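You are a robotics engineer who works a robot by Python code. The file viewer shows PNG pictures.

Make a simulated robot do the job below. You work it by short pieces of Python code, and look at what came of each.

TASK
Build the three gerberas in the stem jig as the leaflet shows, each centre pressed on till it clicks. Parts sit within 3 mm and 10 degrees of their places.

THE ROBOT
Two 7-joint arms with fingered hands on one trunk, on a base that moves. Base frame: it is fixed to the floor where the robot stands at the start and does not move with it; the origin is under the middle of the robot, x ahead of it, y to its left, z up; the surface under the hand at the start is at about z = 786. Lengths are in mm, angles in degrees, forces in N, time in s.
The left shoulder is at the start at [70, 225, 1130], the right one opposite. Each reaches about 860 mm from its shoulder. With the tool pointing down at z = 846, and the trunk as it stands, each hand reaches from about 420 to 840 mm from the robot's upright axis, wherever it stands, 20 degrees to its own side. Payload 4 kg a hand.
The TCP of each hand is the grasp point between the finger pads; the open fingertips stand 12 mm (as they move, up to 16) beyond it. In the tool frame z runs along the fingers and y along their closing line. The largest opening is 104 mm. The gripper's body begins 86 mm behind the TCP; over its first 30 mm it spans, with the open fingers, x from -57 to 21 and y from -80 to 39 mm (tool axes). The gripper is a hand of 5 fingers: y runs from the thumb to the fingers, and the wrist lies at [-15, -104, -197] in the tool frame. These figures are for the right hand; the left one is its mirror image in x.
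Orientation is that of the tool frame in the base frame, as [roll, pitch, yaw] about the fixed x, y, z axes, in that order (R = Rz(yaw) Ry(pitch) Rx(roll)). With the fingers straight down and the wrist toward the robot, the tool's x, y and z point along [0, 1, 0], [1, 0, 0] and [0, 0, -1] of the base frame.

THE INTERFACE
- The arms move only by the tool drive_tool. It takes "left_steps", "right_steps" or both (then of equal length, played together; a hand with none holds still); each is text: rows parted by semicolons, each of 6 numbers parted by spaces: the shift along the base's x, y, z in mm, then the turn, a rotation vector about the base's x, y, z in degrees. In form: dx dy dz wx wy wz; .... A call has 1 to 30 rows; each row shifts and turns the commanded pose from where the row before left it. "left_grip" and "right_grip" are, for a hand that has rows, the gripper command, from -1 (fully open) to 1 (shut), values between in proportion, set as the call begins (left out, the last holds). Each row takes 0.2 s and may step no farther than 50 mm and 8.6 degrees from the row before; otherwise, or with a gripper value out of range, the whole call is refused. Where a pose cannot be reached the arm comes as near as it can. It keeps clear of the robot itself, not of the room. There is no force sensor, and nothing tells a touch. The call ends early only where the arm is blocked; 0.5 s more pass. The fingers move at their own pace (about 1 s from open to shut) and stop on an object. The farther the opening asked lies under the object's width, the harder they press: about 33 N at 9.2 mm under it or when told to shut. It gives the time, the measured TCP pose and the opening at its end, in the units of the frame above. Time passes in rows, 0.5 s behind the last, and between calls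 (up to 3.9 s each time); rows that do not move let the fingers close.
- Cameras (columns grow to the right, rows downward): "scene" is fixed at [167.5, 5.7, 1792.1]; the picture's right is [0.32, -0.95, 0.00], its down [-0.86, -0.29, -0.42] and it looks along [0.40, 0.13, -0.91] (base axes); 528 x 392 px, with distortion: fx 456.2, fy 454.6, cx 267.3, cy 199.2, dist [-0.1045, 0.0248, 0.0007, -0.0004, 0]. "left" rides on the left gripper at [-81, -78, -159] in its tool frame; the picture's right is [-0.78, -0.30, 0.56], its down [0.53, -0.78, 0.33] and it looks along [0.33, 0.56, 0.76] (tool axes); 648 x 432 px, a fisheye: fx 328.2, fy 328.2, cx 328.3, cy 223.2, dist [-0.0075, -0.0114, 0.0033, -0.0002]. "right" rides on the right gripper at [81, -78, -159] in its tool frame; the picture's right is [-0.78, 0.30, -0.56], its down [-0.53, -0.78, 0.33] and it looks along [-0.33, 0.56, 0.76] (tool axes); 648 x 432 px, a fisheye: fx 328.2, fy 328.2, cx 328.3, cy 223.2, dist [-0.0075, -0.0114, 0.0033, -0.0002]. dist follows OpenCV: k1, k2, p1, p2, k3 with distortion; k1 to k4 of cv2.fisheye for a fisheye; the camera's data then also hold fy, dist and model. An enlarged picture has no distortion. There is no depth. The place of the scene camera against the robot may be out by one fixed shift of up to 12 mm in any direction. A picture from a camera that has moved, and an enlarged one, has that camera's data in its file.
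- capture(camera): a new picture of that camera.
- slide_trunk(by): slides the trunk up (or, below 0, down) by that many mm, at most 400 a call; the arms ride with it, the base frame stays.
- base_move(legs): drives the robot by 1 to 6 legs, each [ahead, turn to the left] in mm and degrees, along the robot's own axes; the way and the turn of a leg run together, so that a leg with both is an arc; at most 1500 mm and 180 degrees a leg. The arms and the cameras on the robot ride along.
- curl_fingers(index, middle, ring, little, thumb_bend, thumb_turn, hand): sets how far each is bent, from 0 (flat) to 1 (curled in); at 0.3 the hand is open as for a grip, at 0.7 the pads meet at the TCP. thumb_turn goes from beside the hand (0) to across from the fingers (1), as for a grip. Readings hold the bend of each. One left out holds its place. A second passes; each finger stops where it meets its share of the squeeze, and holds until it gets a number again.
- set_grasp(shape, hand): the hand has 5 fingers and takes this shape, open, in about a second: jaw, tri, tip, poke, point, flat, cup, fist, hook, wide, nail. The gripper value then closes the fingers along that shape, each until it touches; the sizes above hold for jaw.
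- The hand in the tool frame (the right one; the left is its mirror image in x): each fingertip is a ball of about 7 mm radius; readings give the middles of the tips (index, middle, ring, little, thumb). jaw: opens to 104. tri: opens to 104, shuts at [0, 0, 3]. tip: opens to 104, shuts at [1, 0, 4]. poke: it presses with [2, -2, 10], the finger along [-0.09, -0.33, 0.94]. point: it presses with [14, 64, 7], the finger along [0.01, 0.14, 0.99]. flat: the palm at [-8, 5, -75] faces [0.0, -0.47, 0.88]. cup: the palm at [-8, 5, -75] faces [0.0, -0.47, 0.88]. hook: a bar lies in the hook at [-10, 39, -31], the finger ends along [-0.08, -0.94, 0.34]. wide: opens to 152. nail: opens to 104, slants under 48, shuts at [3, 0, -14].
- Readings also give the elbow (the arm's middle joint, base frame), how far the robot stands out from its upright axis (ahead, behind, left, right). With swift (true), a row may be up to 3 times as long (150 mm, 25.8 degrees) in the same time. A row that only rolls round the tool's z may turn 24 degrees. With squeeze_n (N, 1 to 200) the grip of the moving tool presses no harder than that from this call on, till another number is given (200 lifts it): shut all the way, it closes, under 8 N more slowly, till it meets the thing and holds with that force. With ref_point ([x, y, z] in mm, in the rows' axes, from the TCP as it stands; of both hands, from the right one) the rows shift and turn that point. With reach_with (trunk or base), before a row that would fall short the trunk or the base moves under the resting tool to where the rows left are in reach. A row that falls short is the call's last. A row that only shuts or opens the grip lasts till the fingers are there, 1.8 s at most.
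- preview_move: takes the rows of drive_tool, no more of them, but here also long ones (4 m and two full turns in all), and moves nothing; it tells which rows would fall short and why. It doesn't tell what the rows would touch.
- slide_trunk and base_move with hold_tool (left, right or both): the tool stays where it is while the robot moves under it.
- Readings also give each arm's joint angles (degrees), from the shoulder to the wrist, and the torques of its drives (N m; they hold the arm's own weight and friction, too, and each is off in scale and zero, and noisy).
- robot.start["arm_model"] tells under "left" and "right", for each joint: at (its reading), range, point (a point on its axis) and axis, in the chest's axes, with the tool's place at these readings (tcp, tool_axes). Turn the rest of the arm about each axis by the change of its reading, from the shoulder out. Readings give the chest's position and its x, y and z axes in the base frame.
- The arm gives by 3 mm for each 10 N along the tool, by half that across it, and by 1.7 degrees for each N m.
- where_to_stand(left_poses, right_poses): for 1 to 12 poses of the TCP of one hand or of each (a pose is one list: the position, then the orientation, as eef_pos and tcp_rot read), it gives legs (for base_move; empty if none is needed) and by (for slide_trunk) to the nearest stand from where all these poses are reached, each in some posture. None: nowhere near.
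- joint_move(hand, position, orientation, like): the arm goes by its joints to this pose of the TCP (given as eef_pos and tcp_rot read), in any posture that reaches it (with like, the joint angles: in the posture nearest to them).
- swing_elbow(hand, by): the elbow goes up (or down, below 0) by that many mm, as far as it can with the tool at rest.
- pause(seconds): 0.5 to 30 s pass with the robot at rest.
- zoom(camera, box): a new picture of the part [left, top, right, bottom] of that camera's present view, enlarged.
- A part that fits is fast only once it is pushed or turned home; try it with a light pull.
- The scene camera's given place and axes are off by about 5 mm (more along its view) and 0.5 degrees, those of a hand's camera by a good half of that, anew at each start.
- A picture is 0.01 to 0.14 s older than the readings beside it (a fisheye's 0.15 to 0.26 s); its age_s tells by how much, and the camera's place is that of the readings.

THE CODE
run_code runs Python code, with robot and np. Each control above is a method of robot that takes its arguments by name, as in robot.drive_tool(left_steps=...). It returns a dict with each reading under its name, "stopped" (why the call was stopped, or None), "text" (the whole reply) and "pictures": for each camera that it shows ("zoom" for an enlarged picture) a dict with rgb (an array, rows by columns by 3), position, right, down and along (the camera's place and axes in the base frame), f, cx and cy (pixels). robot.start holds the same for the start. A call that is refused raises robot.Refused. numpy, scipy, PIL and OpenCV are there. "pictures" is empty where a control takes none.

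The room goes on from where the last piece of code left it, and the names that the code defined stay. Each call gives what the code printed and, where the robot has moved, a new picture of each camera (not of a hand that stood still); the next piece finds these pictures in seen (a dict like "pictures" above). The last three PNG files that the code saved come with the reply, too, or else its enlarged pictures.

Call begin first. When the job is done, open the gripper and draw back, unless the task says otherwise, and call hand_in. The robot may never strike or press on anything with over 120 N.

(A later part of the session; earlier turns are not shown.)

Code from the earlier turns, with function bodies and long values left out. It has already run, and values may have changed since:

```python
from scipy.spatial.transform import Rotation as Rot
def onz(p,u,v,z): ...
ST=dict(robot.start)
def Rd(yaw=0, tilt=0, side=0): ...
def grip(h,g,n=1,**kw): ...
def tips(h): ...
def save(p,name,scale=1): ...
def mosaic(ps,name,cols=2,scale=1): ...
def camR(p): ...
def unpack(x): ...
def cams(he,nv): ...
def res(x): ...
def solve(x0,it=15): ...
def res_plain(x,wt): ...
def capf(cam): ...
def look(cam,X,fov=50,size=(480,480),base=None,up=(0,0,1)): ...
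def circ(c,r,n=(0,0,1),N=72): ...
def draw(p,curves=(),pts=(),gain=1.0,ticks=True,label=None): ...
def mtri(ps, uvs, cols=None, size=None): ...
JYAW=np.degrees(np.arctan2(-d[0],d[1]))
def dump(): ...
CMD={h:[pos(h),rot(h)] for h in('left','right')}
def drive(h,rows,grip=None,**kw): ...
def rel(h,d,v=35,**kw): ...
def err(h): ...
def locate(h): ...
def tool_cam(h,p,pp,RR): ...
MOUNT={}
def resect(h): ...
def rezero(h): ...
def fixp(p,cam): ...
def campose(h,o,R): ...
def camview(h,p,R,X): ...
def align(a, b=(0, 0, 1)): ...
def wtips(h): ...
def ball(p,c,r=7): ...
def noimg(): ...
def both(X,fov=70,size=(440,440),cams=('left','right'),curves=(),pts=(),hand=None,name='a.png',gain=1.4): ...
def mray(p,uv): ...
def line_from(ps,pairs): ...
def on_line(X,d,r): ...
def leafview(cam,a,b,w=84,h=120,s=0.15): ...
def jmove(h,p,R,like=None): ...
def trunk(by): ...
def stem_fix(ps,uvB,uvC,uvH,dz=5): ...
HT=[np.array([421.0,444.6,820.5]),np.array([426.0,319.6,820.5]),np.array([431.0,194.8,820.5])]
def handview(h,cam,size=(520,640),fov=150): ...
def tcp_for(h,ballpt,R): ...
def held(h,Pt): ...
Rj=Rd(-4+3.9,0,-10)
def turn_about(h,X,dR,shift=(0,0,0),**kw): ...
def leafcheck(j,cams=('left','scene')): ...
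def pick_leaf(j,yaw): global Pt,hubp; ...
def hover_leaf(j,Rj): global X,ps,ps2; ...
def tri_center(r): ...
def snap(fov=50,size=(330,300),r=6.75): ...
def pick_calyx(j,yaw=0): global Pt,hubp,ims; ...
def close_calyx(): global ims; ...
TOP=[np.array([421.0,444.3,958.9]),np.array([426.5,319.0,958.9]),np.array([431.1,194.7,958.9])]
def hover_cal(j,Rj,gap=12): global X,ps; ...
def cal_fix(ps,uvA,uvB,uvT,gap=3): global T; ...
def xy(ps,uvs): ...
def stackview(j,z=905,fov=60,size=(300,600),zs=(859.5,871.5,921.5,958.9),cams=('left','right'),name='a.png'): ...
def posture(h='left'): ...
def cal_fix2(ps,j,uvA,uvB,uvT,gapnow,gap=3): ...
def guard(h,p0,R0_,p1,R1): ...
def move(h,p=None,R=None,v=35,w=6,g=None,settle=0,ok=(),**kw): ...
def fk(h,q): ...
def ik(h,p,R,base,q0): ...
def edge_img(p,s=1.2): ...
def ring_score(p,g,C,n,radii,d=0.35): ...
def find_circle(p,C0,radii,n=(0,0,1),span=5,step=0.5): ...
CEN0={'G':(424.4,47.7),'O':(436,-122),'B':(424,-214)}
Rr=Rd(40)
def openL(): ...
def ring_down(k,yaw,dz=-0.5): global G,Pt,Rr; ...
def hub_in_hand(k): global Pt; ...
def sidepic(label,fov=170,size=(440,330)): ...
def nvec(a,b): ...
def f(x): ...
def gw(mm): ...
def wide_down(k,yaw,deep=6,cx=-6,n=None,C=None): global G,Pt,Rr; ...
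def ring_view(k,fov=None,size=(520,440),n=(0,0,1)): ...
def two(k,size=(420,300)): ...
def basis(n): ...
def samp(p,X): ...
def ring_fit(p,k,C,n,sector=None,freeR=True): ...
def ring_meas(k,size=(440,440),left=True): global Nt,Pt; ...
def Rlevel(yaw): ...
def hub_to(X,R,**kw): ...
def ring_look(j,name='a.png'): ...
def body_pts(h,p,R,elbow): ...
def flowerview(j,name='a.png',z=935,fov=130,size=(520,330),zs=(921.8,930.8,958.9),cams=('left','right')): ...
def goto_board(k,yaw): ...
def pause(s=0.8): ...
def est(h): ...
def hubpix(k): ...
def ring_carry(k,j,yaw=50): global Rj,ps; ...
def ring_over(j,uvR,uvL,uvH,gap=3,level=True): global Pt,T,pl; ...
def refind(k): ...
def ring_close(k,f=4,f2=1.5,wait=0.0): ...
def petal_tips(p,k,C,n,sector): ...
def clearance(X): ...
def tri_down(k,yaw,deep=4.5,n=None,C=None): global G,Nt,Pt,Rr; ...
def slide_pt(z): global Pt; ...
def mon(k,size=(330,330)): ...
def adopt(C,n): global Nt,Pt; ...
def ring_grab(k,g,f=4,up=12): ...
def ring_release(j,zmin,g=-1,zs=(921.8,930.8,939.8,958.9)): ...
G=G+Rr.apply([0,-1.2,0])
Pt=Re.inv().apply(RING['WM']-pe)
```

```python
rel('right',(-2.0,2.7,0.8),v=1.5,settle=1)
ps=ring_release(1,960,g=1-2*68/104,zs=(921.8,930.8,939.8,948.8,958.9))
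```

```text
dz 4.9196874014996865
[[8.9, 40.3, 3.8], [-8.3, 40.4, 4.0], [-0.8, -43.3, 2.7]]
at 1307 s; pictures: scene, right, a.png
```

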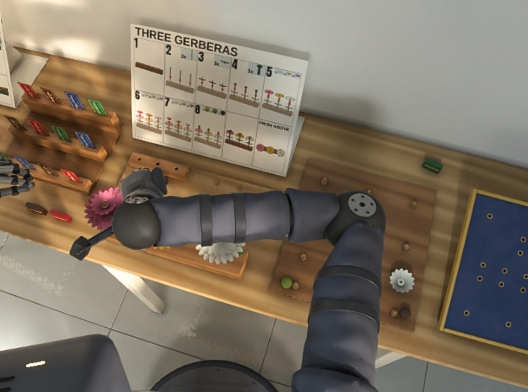

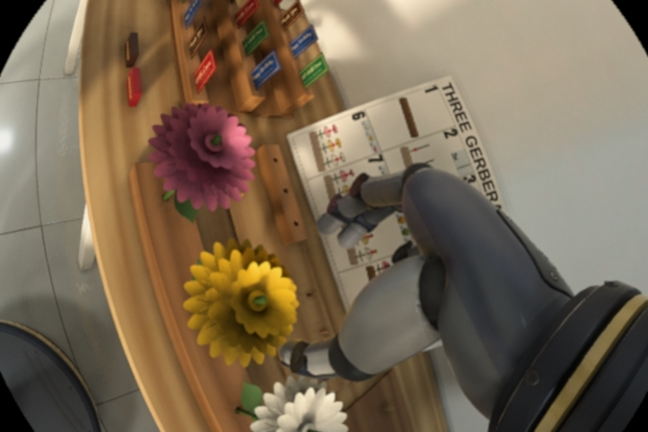

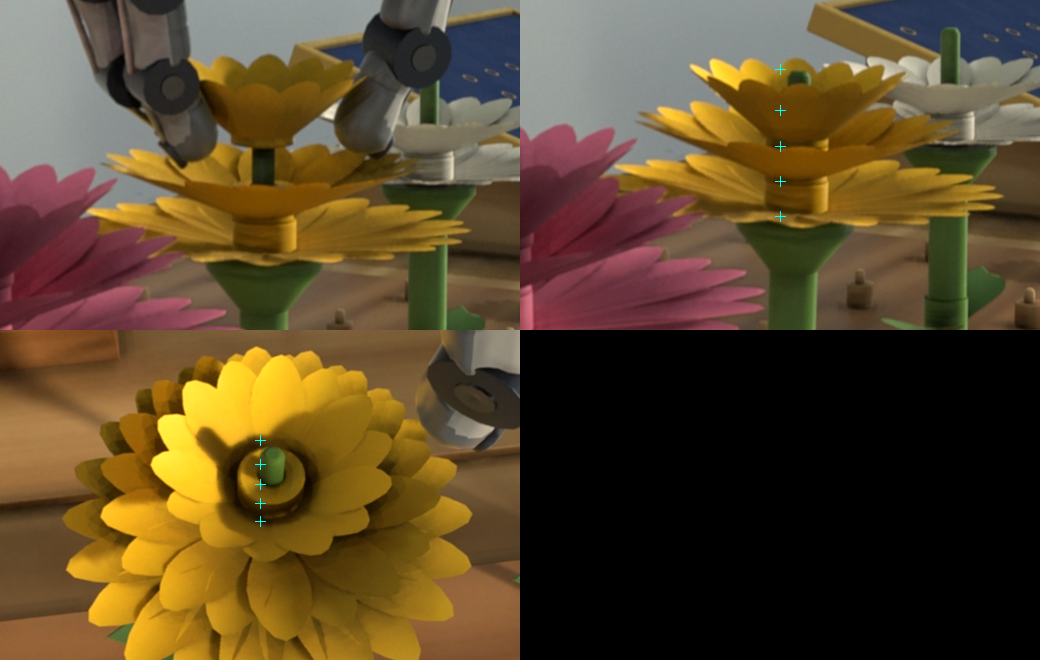

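```python
goto_board('WS',42);pause();refind('WS');tri_down('WS',42,deep=9.5)
im,C,n=mon('WS',(500,500));save(im,'a.png');print(Pt,wtips('right')[[0,1,4]])
```

```text
refind [-0.82  0.09  0.  ] 1.7 [-0.13  0.76  0.07  0.05 -0.05  0.  ]
ring [ 505.75 -194.37  807.7 ] n [0.01 0.   1.  ] tilt 0.5 R 28.1 tips 5 rms 0.07 sd [0.35 1.2  0.93] hub 1.7
   t 1320.1 hub(tool, by size) [-0.2  -0.18  3.88] n [-0.    0.01 -1.  ] [ 40.3  40.4 -42.4]
[-0.02  0.27  3.86] [[ 529.78 -160.54  807.82]
 [ 541.35 -173.26  807.61]
 [ 474.23 -222.45  809.  ]]
at 1320 s; pictures: scene, right, a.png
```

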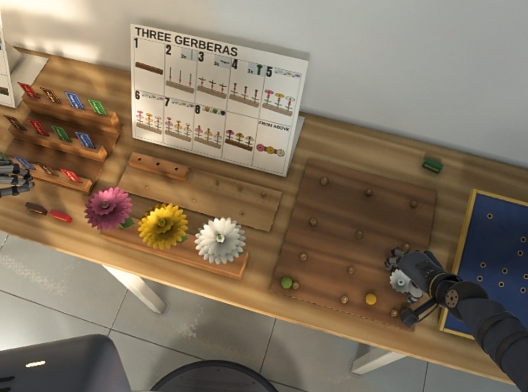

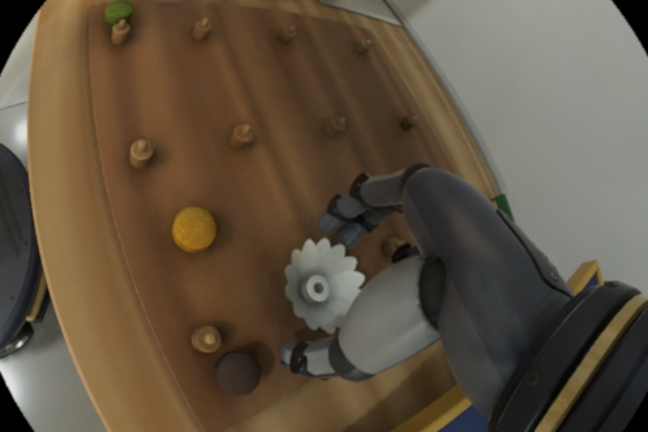

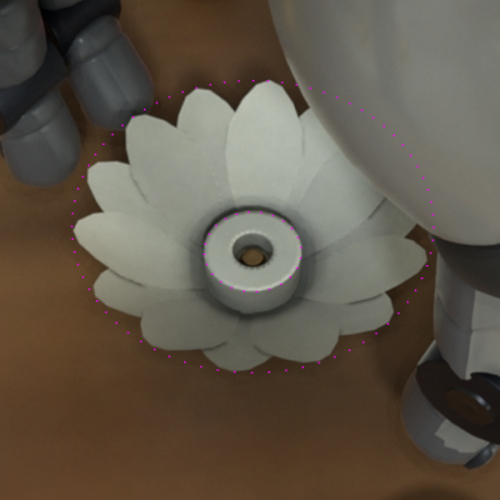

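```python
rel('right',Rr.apply([0.3,-1.3,0.6]),v=2,settle=1);ring_grab('WS',0.5)
```

```text
[[8.7, 22.1, 4.0], [-7.4, 22.1, 3.7], [-0.2, -27.0, 2.6]]
ring [ 509.84 -195.82  806.51] n [ 0.2  -0.17  0.96] tilt 15.4 R 33.2 tips 4 rms 0.11 sd [0.33 0.7  0.6 ] hub 1.37
   t 1322.4 hub(tool, by size) [  8.33  -8.92 -20.57] n [-0.26  0.04 -0.96] [ 22.1  22.1 -27. ]
ring [ 509.71 -196.18  818.87] n [ 0.21 -0.14  0.97] tilt 14.4 R 32.9 tips 4 rms 0.32 sd [0.36 0.96 0.7 ] hub 1.34
   t 1324.5 hub(tool, by size) [  7.72  -8.51 -19.57] n [-0.24  0.07 -0.97] [ 22.1  22.1 -27. ]
ring [ 509.52 -196.16  818.87] n [ 0.2  -0.19  0.96] tilt 15.9 R 32.6 tips 5 rms 0.15 sd [0.46 0.82 0.7 ] hub 1.26
   t 1326.5 hub(tool, by size) [  7.09  -7.95 -18.15] n [-0.27  0.03 -0.96] [ 22.1  22.1 -27. ]
at 1327 s; pictures: scene, right, a.png
```

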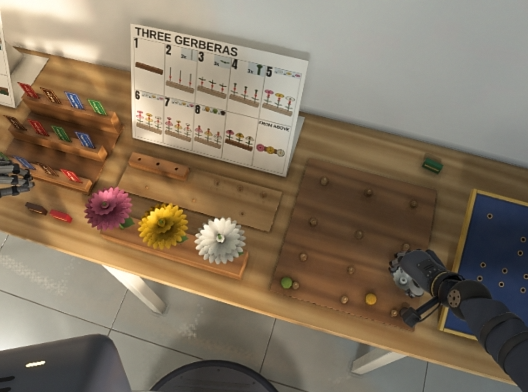

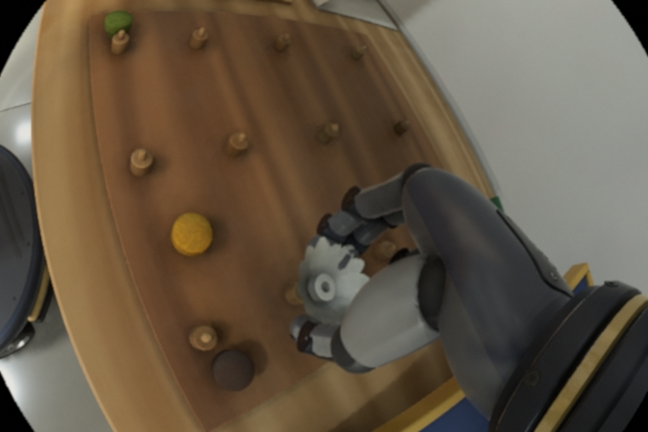

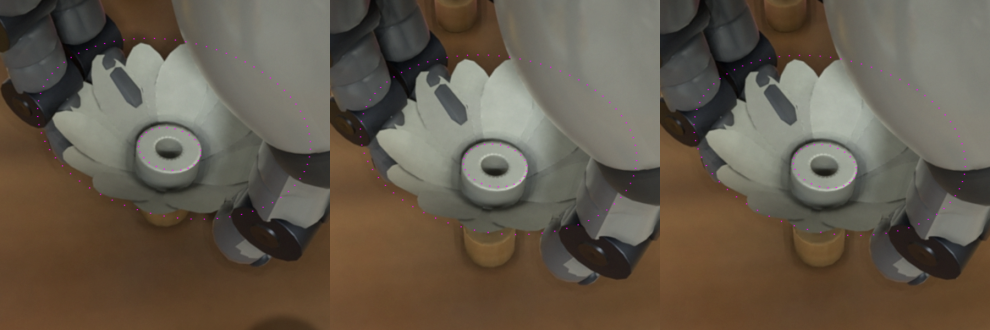

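```python
slide_pt(1.5);Nt=np.array([-0.16,-0.02,-0.987]);print(Pt);ring_carry('WS',2,40)
```

```text
[-3.24  1.53  1.5 ]
ring [493.24 178.05 989.5 ] n [0.1  0.03 1.  ] tilt 5.7 R 31.6 tips 4 rms 0.35 sd [0.39 1.25 0.7 ] hub 1.36
[73.4, 37.3, -82.0, 122.4, 43.2, -83.2, 55.7] [[9.2, 22.0, 2.8], [-8.5, 21.2, 5.2], [0.2, -27.5, 2.8]]
at 1334 s; pictures: scene, right, a.png
```

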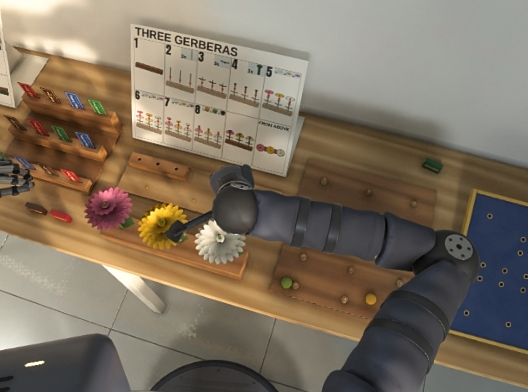

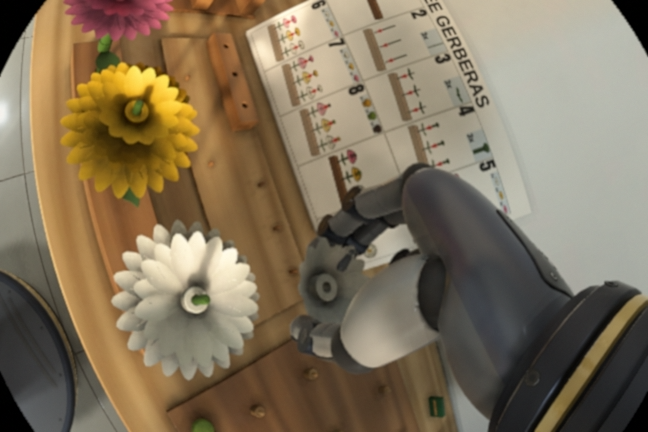

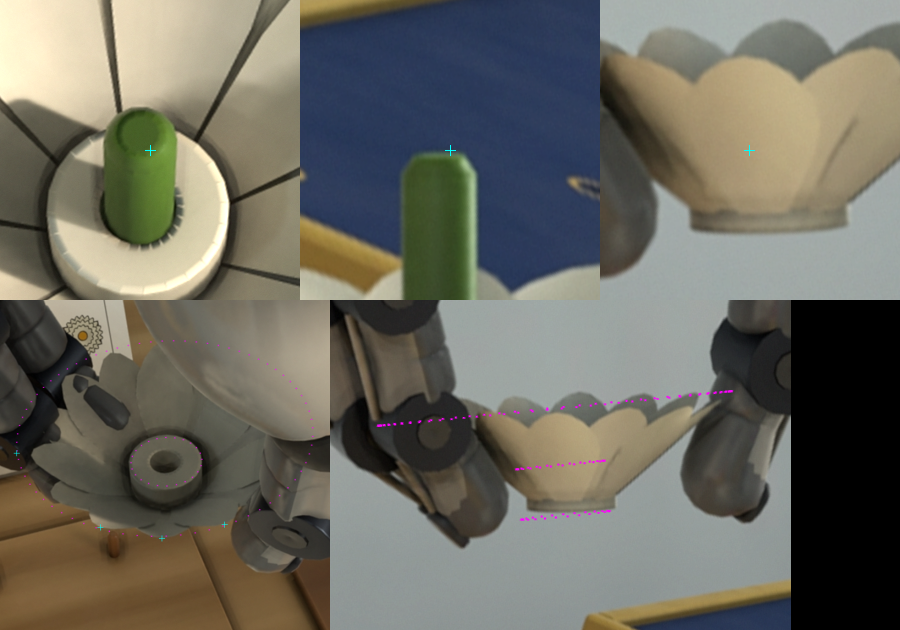

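```python
Nt=est('right')[1].inv().apply([0.0,0.02,1]);a=hubpix('WS');print(a[0],Pt,a[1]);Pt=a[0]
pl=ring_over(2,(139,132),(439,156),(768,137),gap=3,level=False)
```

```text
[-3.93  2.07  1.6 ] [-4.38  1.94  1.68] 1.5442378696196681
tip [432.44 194.88 958.49] [0.49 0.49] hub [491.19 178.78 991.04] [-1.86  0.28  1.54] [0.42 0.42]
hub in own view [0.57 0.04 0.  ] 1.62 hub-tip [ 0.56 -0.01 12.11]
at 1336 s; pictures: scene, right, a.png
```

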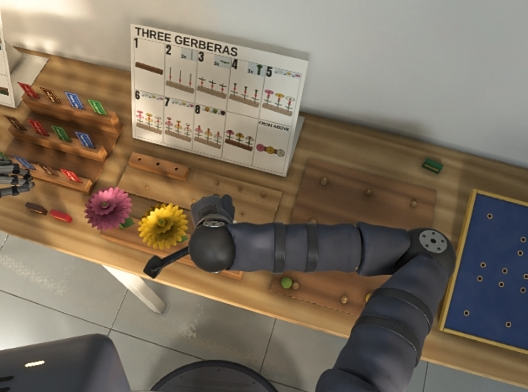

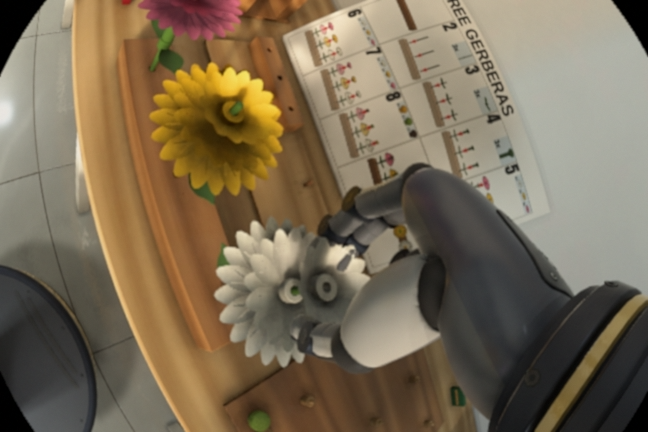

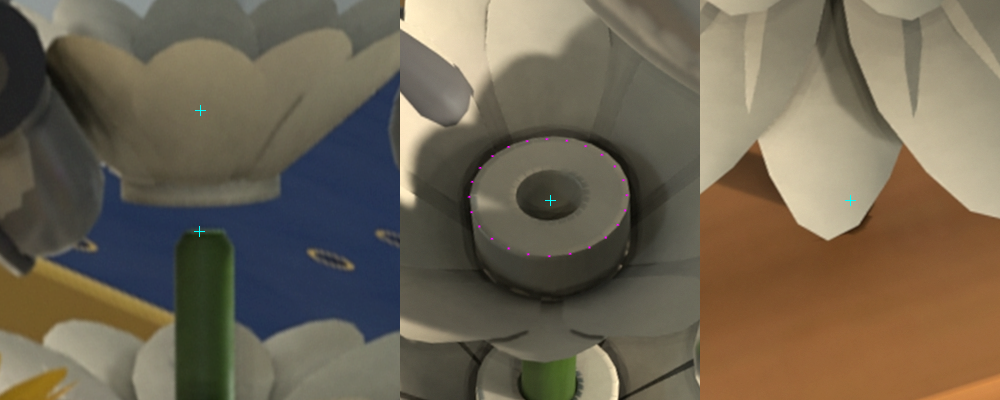

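```python
rel('right',(-0.5,-0.1,-11.5),v=2.5,settle=1);pause(0.5);pl=ring_look(2);print(err('right'),wtips('right')[[0,1,4]])
```

```text
hub in own view [ 1.58 -0.33  0.  ] 1.63 hub-tip [ 1.19 -0.38  0.13]
[ 0.38  0.14 -0.55 -0.18  0.06  0.22] [[441.75 217.05 951.97]
 [451.28 202.66 956.25]
 [410.27 179.58 955.48]]
at 1338 s; pictures: scene, right, a.png
```

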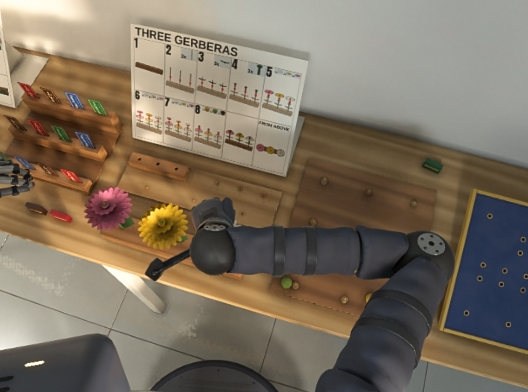

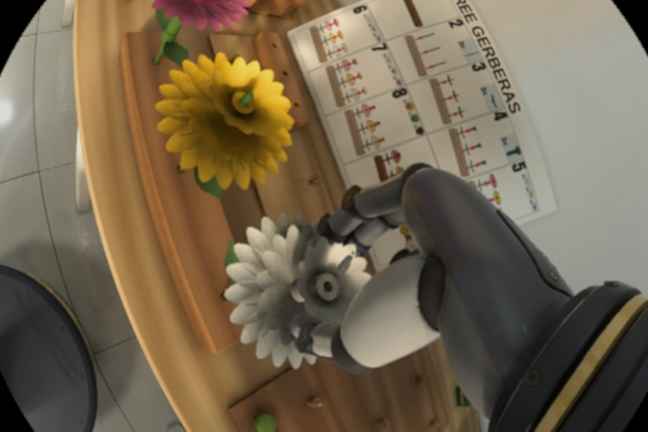

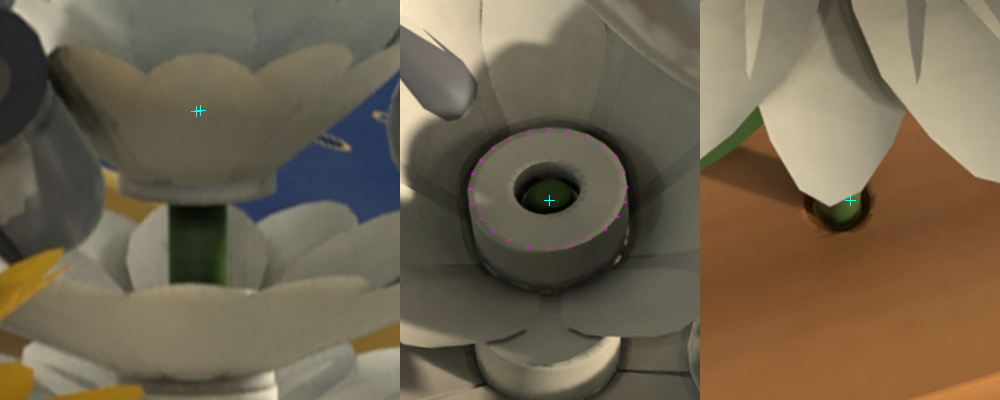

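```python
X=held('right',Pt);turn_about('right',X-[0,0,4],Rot.from_rotvec(4*np.array([0.92,-0.4,0]),degrees=True),shift=(-1.5,0,0.3),v=1.5,w=1,settle=1)
print(wtips('right')[[0,1,4]])
ps=ring_release(2,960,g=1-2*68/104,zs=(921.8,930.8,939.8,948.8,958.9))
```

```text
[[440.28 217.11 954.23]
 [449.69 202.47 957.84]
 [408.73 179.53 954.44]]
dz 5.771351241173534
[[8.2, 41.7, 4.2], [-9.1, 41.5, 4.3], [-0.2, -42.2, 3.3]]
at 1344 s; pictures: scene, right, a.png
```

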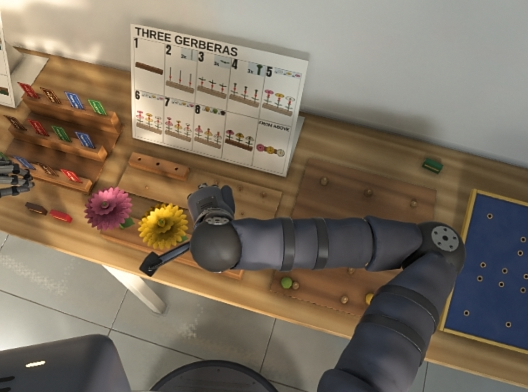

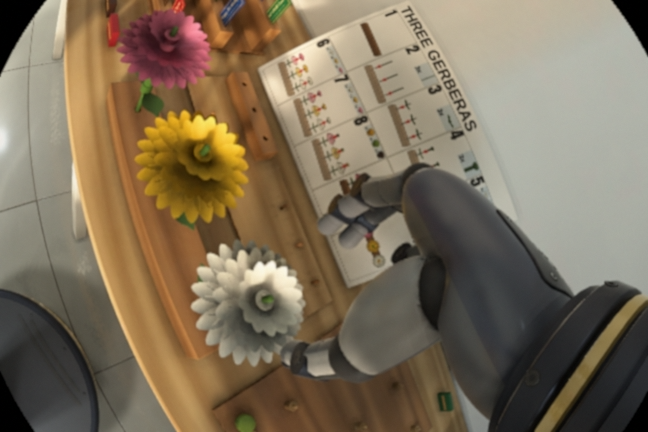

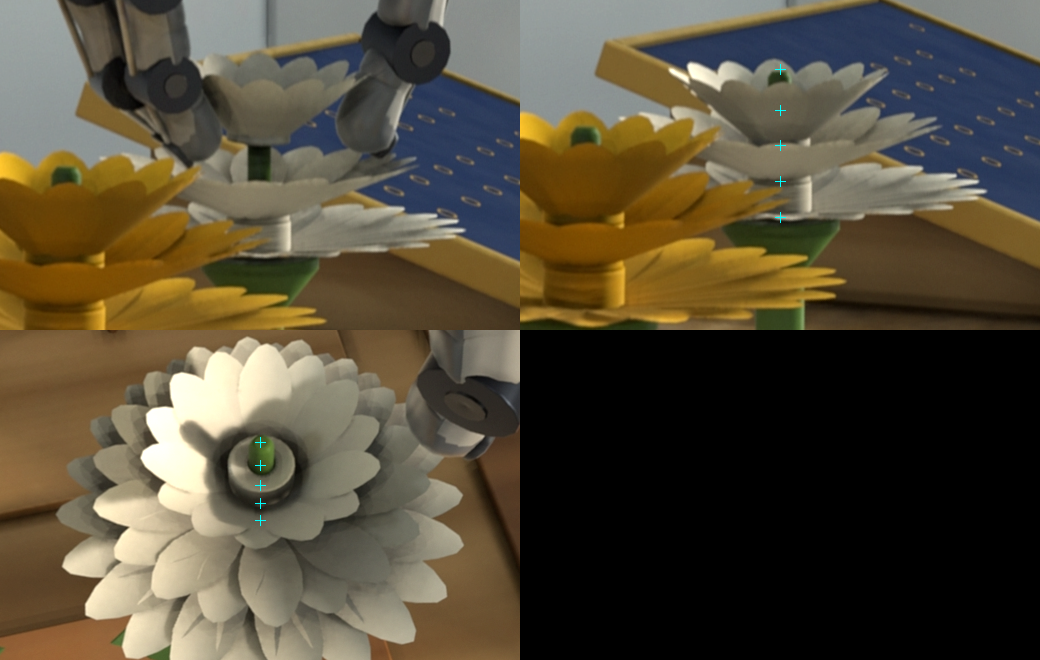

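```python
print(CEN0)
z=robot.zoom(camera='right',box=[300,110,420,290])['pictures']['zoom']['rgb']
z2=robot.zoom(camera='scene',box=[190,110,300,175])['pictures']['zoom']['rgb']
save(np.ascontiguousarray(np.rot90(z)),'a.png');save(z2,'b.png')
```

```text
{'G': (424.4, 47.7), 'O': (436, -122), 'B': (424, -214)}
at 1344 s; pictures: a.png, b.png
```

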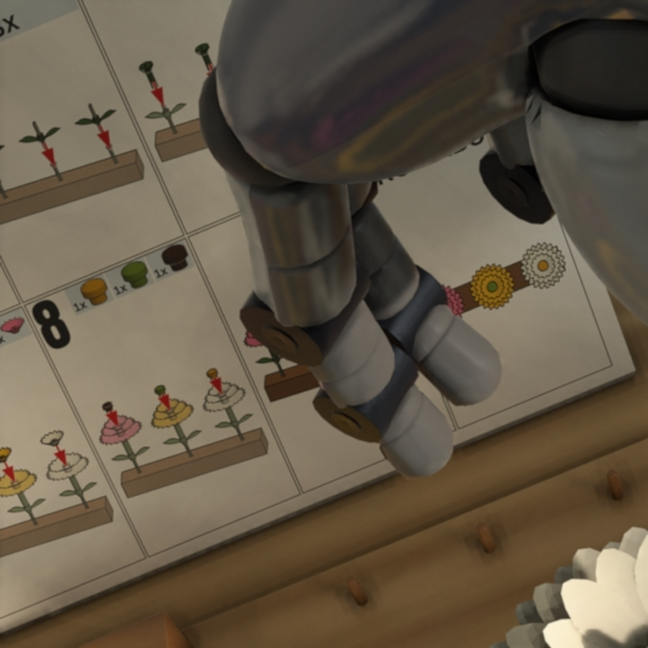

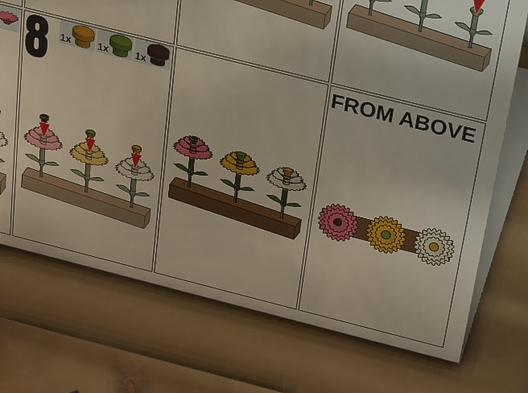

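```python
move('right',[480,60,1005],Rd(45));move('right',[470,10,930],Rd(45));pause()
ims=[]
for j in range(3):
    p_,i_=leafcheck(j,('left','right'));ims+=i_
mosaic([ims[0],ims[2],ims[4],ims[1],ims[3],ims[5]],'a.png',3)
```

```text
not in view right [421.  444.6 871.5]
at 1347 s; pictures: scene, right, a.png
```

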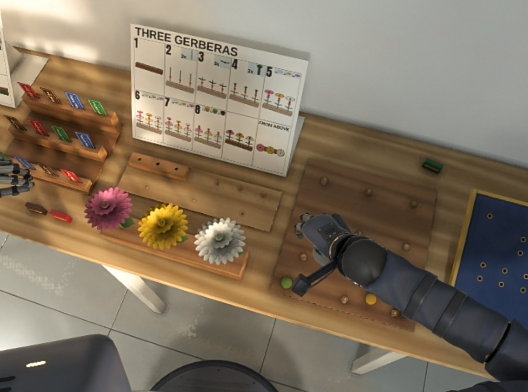

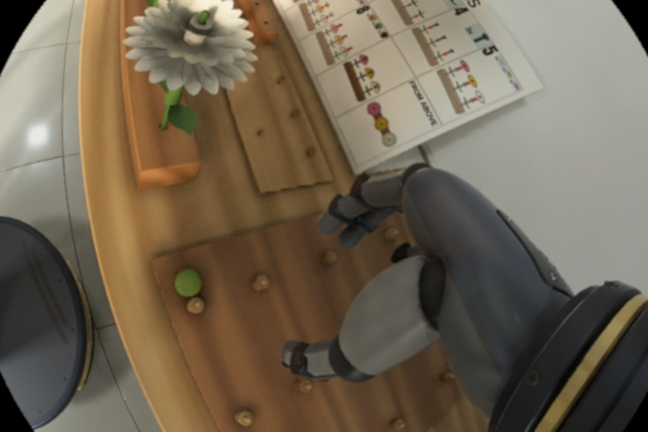

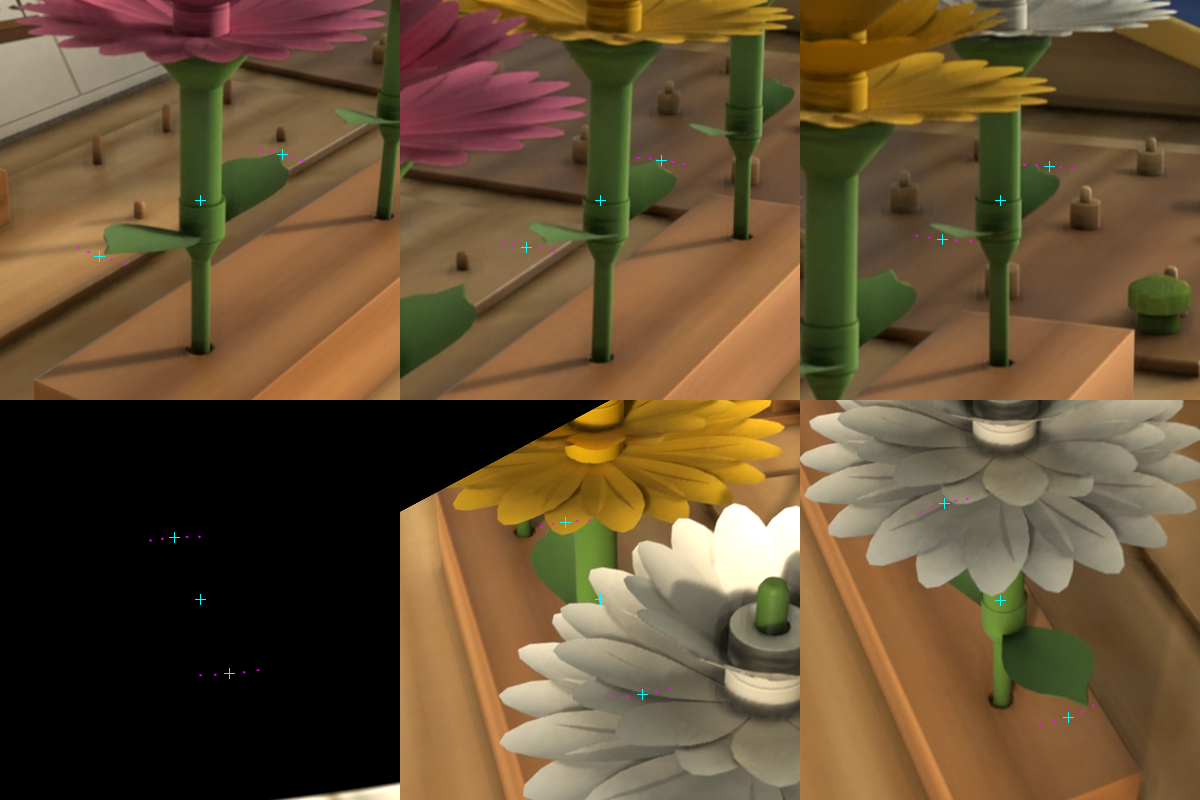

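```python
X,e=mtri(p_,[(259,184),(288,303)]);print(X,e,X-HT[2])
d=X-HT[2];print(np.degrees(np.arctan2(d[0],-d[1]))-JYAW,np.hypot(d[0],d[1]))
qs=both(X,40,(480,480),cams=('left','right'),pts=[X],name='a.png')
```

```text
[434.62 149.45 868.53] [6.13 6.13] [  3.62 -45.35  48.03]
2.2725027079271505 45.497318686769745
at 1347 s; pictures: a.png
```

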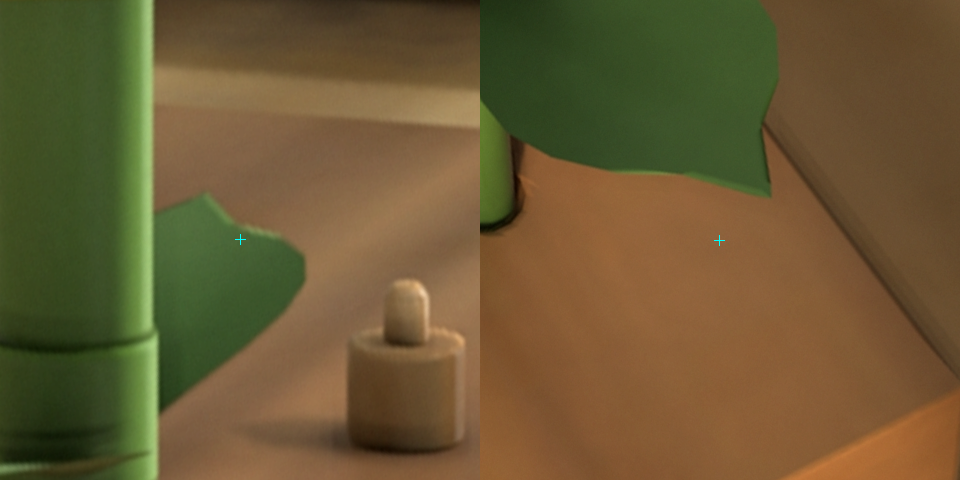

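```python
X,e=mtri(qs,[(206,193),(771,196)]);d=X-HT[2];print(X,e,d,np.degrees(np.arctan2(d[0],-d[1]))-JYAW,np.hypot(d[0],d[1]))
u=np.array([-np.sin(np.radians(JYAW)),np.cos(np.radians(JYAW)),0])
LQ=[look('left',HT[j]+[0,0,51]+s*u*46.4,30,(300,300)) for s in(-1,1) for j in range(3)]
mosaic([draw(q,pts=[q['X']],gain=1.4) for q in LQ],'a.png',3)
```

```text
[438.54 148.62 872.3 ] [0.64 0.64] [  7.54 -46.18  51.8 ] 6.9758214971663985 46.78774617067131
at 1347 s; pictures: a.png
```

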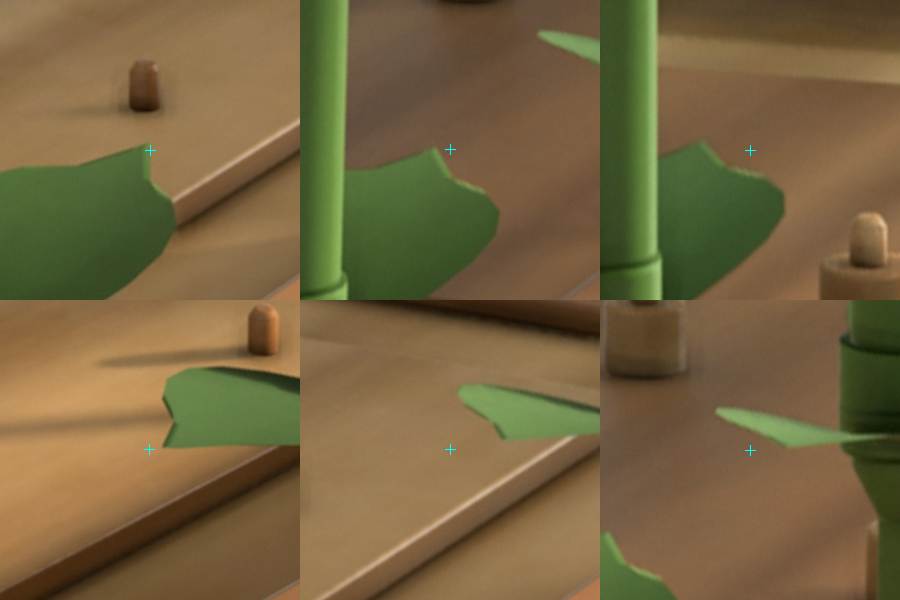

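```python
def cenview(keys,fov=50,size=(350,350)):
    return [look('right',[CEN0[k][0],CEN0[k][1],800],fov,size) for k in keys]
move('right',[520,-150,900],Rd(30));pause();v1=cenview('GOB')
move('right',[470,-100,860],Rd(0));pause();v2=cenview('GOB')
mosaic([draw(p,pts=[p['X']],gain=1.7) for p in v1+v2],'a.png',3);print(v1[0]['position'],v2[0]['position'],ST['right_joint angles'])
```

```text
[ 415.98 -118.31 1056.42] [ 395.7   -20.55 1015.87] [50.1, 82.0, -90.4, 130.3, 15.8, -58.5, 91.7]
at 1351 s; pictures: scene, right, a.png
```

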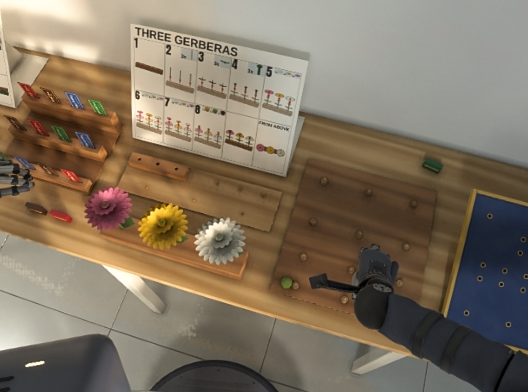

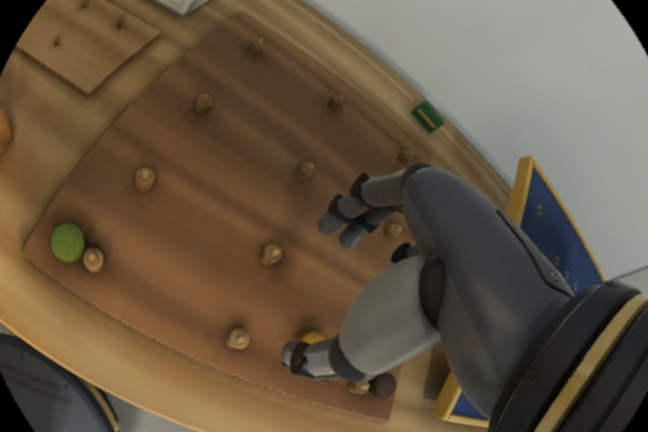

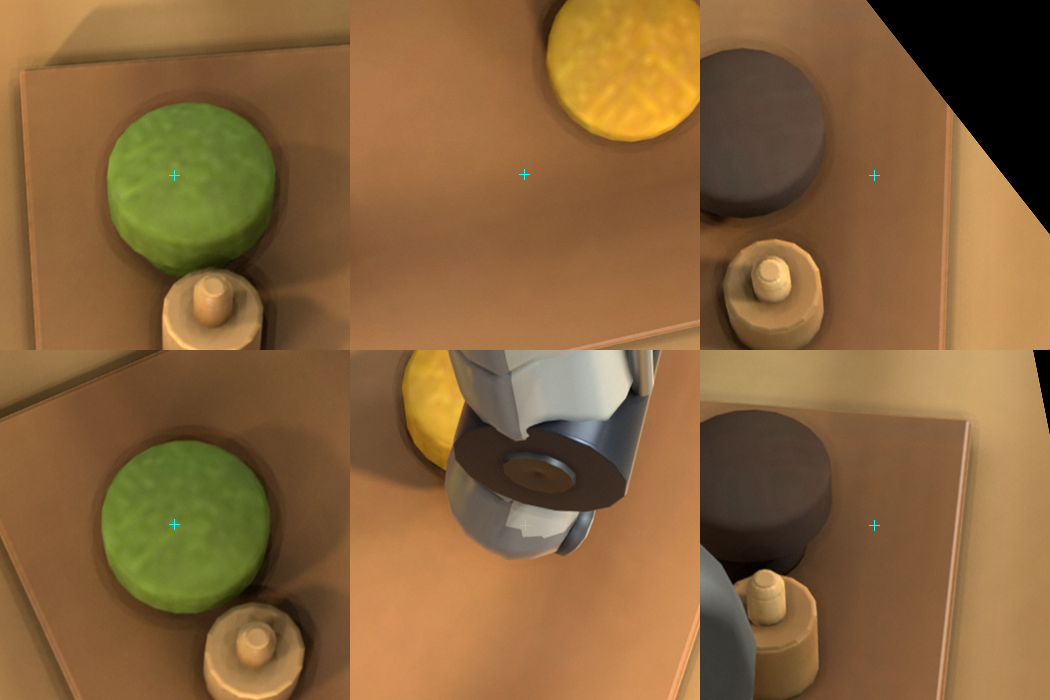

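```python
Gc,e=mtri([v1[0],v2[0]],[(191,186),(186,527)]);print('G',Gc,e)
Bc,e=mtri([v1[2],v2[2]],[(741,133),(747,488)]);print('B',Bc,e)
print(onz(v1[0],191,186,800),onz(v2[0],186,177,800),onz(v1[2],41,133,800),onz(v2[2],47,138,800))
Oc=onz(v1[1],281,57,800);print('O',Oc)
print('posts',onz(v1[0],212,287,806),onz(v1[2],70,270,806))
q=look('left',[Gc[0],Gc[1],796],40,(600,600));save(draw(q,pts=[[Gc[0],Gc[1],z] for z in(786,796,804)],gain=1.6),'a.png')
```

```text
G [426.56  48.02 796.09] [0.26 0.26]
B [ 443.65 -219.09  799.22] [0.13 0.13]
[426.65  45.63 800.  ] [425.77  46.72 800.  ] [ 443.69 -218.75  800.  ] [ 443.35 -218.4   800.  ]
O [ 449.87 -140.11  800.  ]
posts [428.34  25.49 806.  ] [ 436.91 -196.65  806.  ]
at 1351 s; pictures: a.png
```

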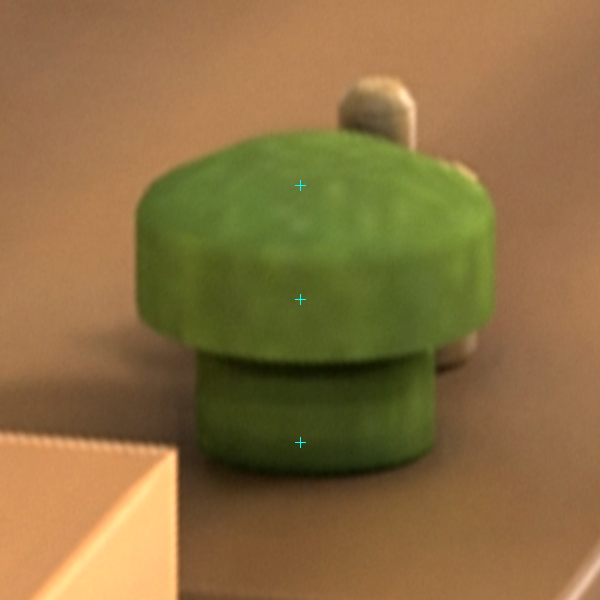

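```python
CEN={'G':np.array([426.2,46.3,786.]),'O':np.array([449.9,-140.1,786.]),'B':np.array([443.5,-218.6,786.])}
def cen_curves(B,n=(0,0,1)):
    B=np.array(B,float);n=np.array(n,float)
    return [circ(B,8,n,24),circ(B+n*9.2,12,n,36),circ(B+n*15.9,12,n,36),np.array([B+n*20.5])]
def cen_down(k,yaw,h=13.3):
    global Rr,G,Pt,Nt
    Rr=Rd(yaw);G=CEN[k]+[0,0,h]-Rr.apply([0.1,0.5,3.5]);p=CMD['right'][0]
    grip('right',1-2*38/104,squeeze_n=200)
    move('right',[G[0],G[1],max(p[2],850)],Rr,v=25);move('right',G+[0,0,28],Rr,v=15);pause(0.6)
    print(tips('right')[[0,1,4]].tolist(),err('right'))
    return cen_show(CEN[k])
def cen_show(B,n=(0,0,1),name='a.png',cams=('right',),fov=70,size=(560,560)):
    return both(np.array(B)+np.array(n)*12,fov,size,cams=cams,curves=cen_curves(B,n),hand='right',name=name,gain=1.6)
ps=cen_down('O',30)
```

```text
[[9.5, 25.9, 3.2], [-8.9, 25.5, 4.2], [-0.2, -27.0, 3.1]] [-0.22 -0.32 -0.14  0.02  0.1   0.14]
at 1356 s; pictures: scene, right, a.png
```

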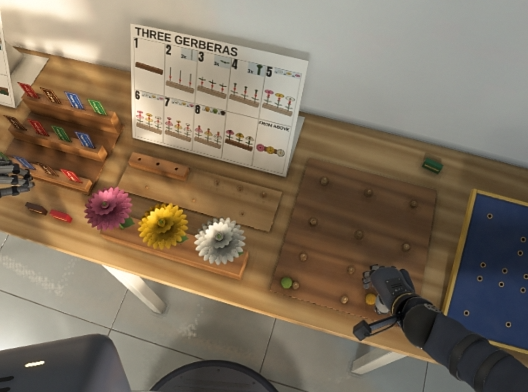

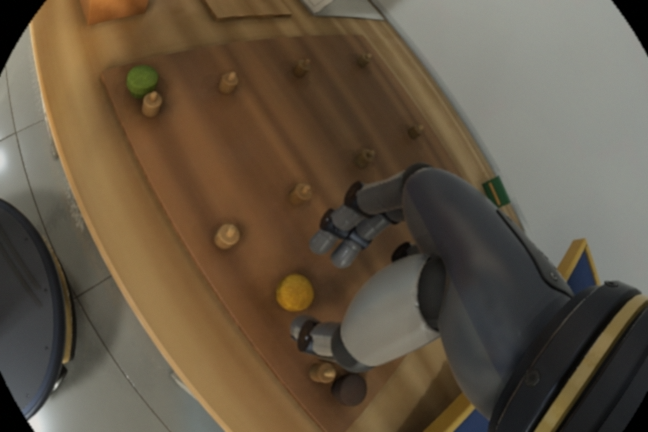

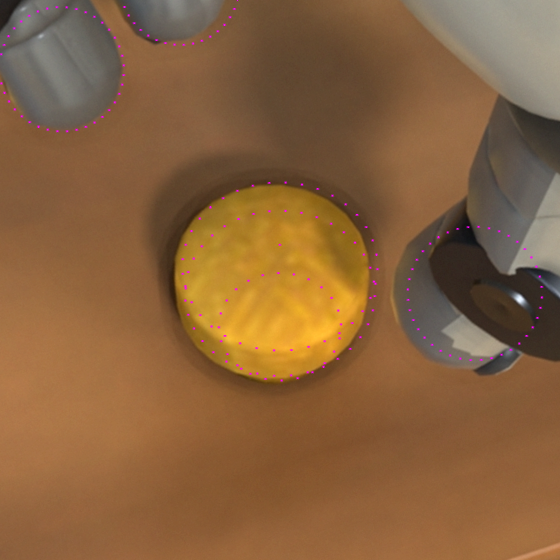

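```python
def cen_fix(k,p,du,dv):
    global G
    H,W=p['rgb'].shape[:2];d=onz(p,W/2+du,H/2+dv,p['X'][2])-onz(p,W/2,H/2,p['X'][2]);CEN[k]=CEN[k]+d;G=G+d;print('fix',d)
cen_fix('O',ps[0],-7,2)
move('right',G+[0,0,10],Rr,v=6);move('right',G,Rr,v=4);pause();print(err('right'),wtips('right')[[0,1,4]]);ps=cen_show(CEN['O'])
```

```text
fix [-0.03  0.92  0.  ]
[ 0.15 -0.06  0.28  0.03  0.09  0.14] [[ 467.22 -118.35  799.75]
 [ 476.1  -134.47  798.74]
 [ 426.31 -153.26  799.88]]
at 1358 s; pictures: scene, right, a.png
```

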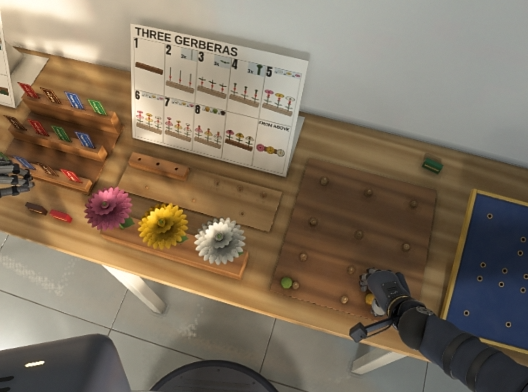

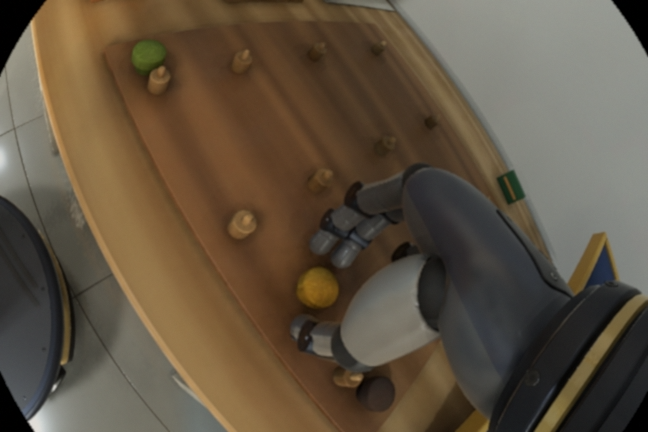

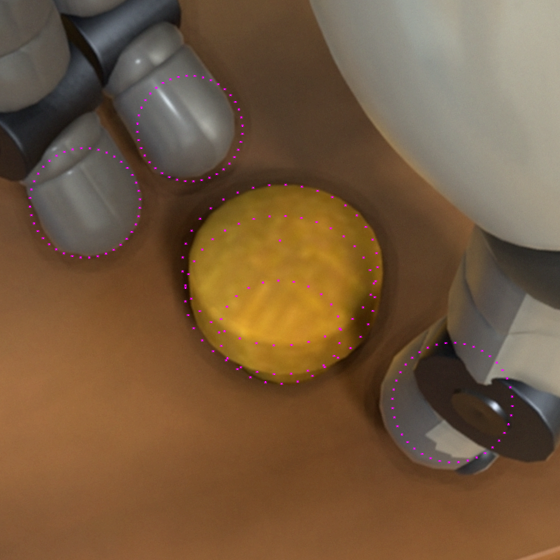

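```python
def cen_grab(k,f=5):
    global Pt,Nt
    pe,Re=est('right');Pt=Re.inv().apply(CEN[k]-pe);Nt=Re.inv().apply([0,0,1.])
    grip('right',1,squeeze_n=f);pause(0.5);ims=[]
    def sh():
        B=held('right',Pt);p=cen_show(B,name=None,fov=56,size=(350,350))[0];ims.append(draw(p,cen_curves(B),gain=1.6));print(tips('right')[[0,1,4]].tolist(),ST['right_opening'])
    sh();rel('right',(0,0,10),v=3);pause(0.6);sh();pause(1.5);sh();mosaic(ims,'a.png',3);print(Pt)
cen_grab('O')
```

```text
[[8.3, 14.3, 4.0], [-8.7, 15.3, 5.2], [-0.7, -18.2, 2.7]] 18.0
[[8.8, 14.6, 3.7], [-8.7, 15.3, 5.2], [-0.1, -18.3, 2.8]] 17.4
[[8.8, 14.6, 3.7], [-8.7, 15.3, 5.2], [-0.1, -18.3, 2.8]] 17.4
[ 0.16  0.46 16.96]
at 1363 s; pictures: scene, right, a.png
```

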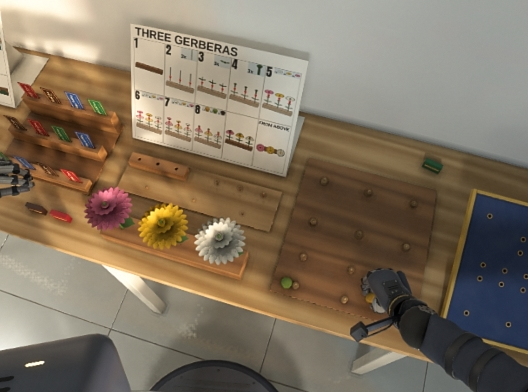

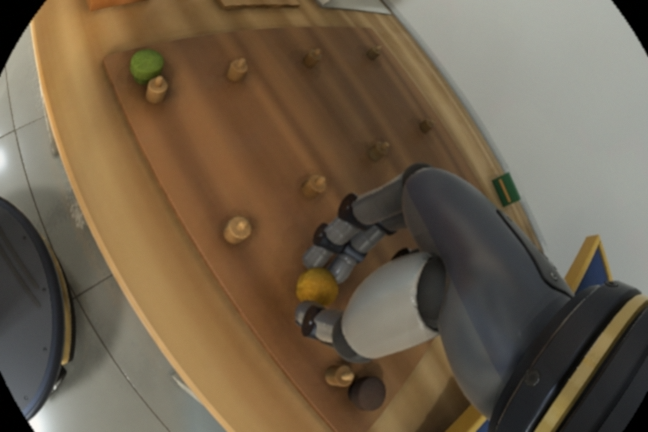

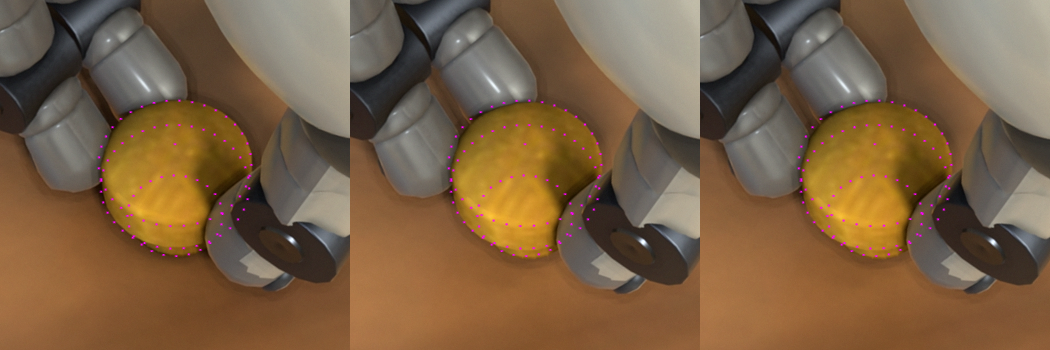

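```python
def cen_carry(j,yaw):
    global ps,Rj
    Rj=Rd(yaw);X=held('right',Pt);y0=np.degrees(np.arctan2(*CMD['right'][1].apply([0,1,0])[1::-1]))
    hub_to([X[0]+5,X[1],850],CMD['right'][1],v=14)
    hub_to([530,min(X[1],0)+20,990],Rd((yaw+y0)/2),v=26,w=5)
    a=Rj.apply(MOUNT['right'][0]);a[2]=0;a/=np.linalg.norm(a)
    hub_to(TOP[j]-a*40+[0,0,26],Rj,v=24,w=5);pause()
    cen_meas(j)
def cen_meas(j):
    global ps
    X=held('right',Pt);n=est('right')[1].apply(Nt)
    ps=both(TOP[j],24,(300,300),cams=('right','left'),name=None)+[look(c,X+n*10,40,(400,400)) for c in('right','left')]
    row=np.hstack([draw(p,pts=[p['X']],gain=1.4) for p in ps[:2]]);r2=np.hstack([draw(p,cen_curves(X,n),gain=1.5) for p in ps[2:]])
    save(np.vstack([np.pad(row,((0,0),(0,200),(0,0))),r2]),'a.png');print(ST['right_joint angles'],tips('right')[[0,1,4]].tolist(),X)
cen_carry(2,35)
```

```text
[65.5, 38.3, -72.0, 126.3, 42.7, -85.0, 61.3] [[10.0, 14.2, 4.6], [-8.7, 15.3, 5.2], [0.3, -18.6, 3.3]] [470.23 186.89 984.8 ]
at 1370 s; pictures: scene, right, a.png
```

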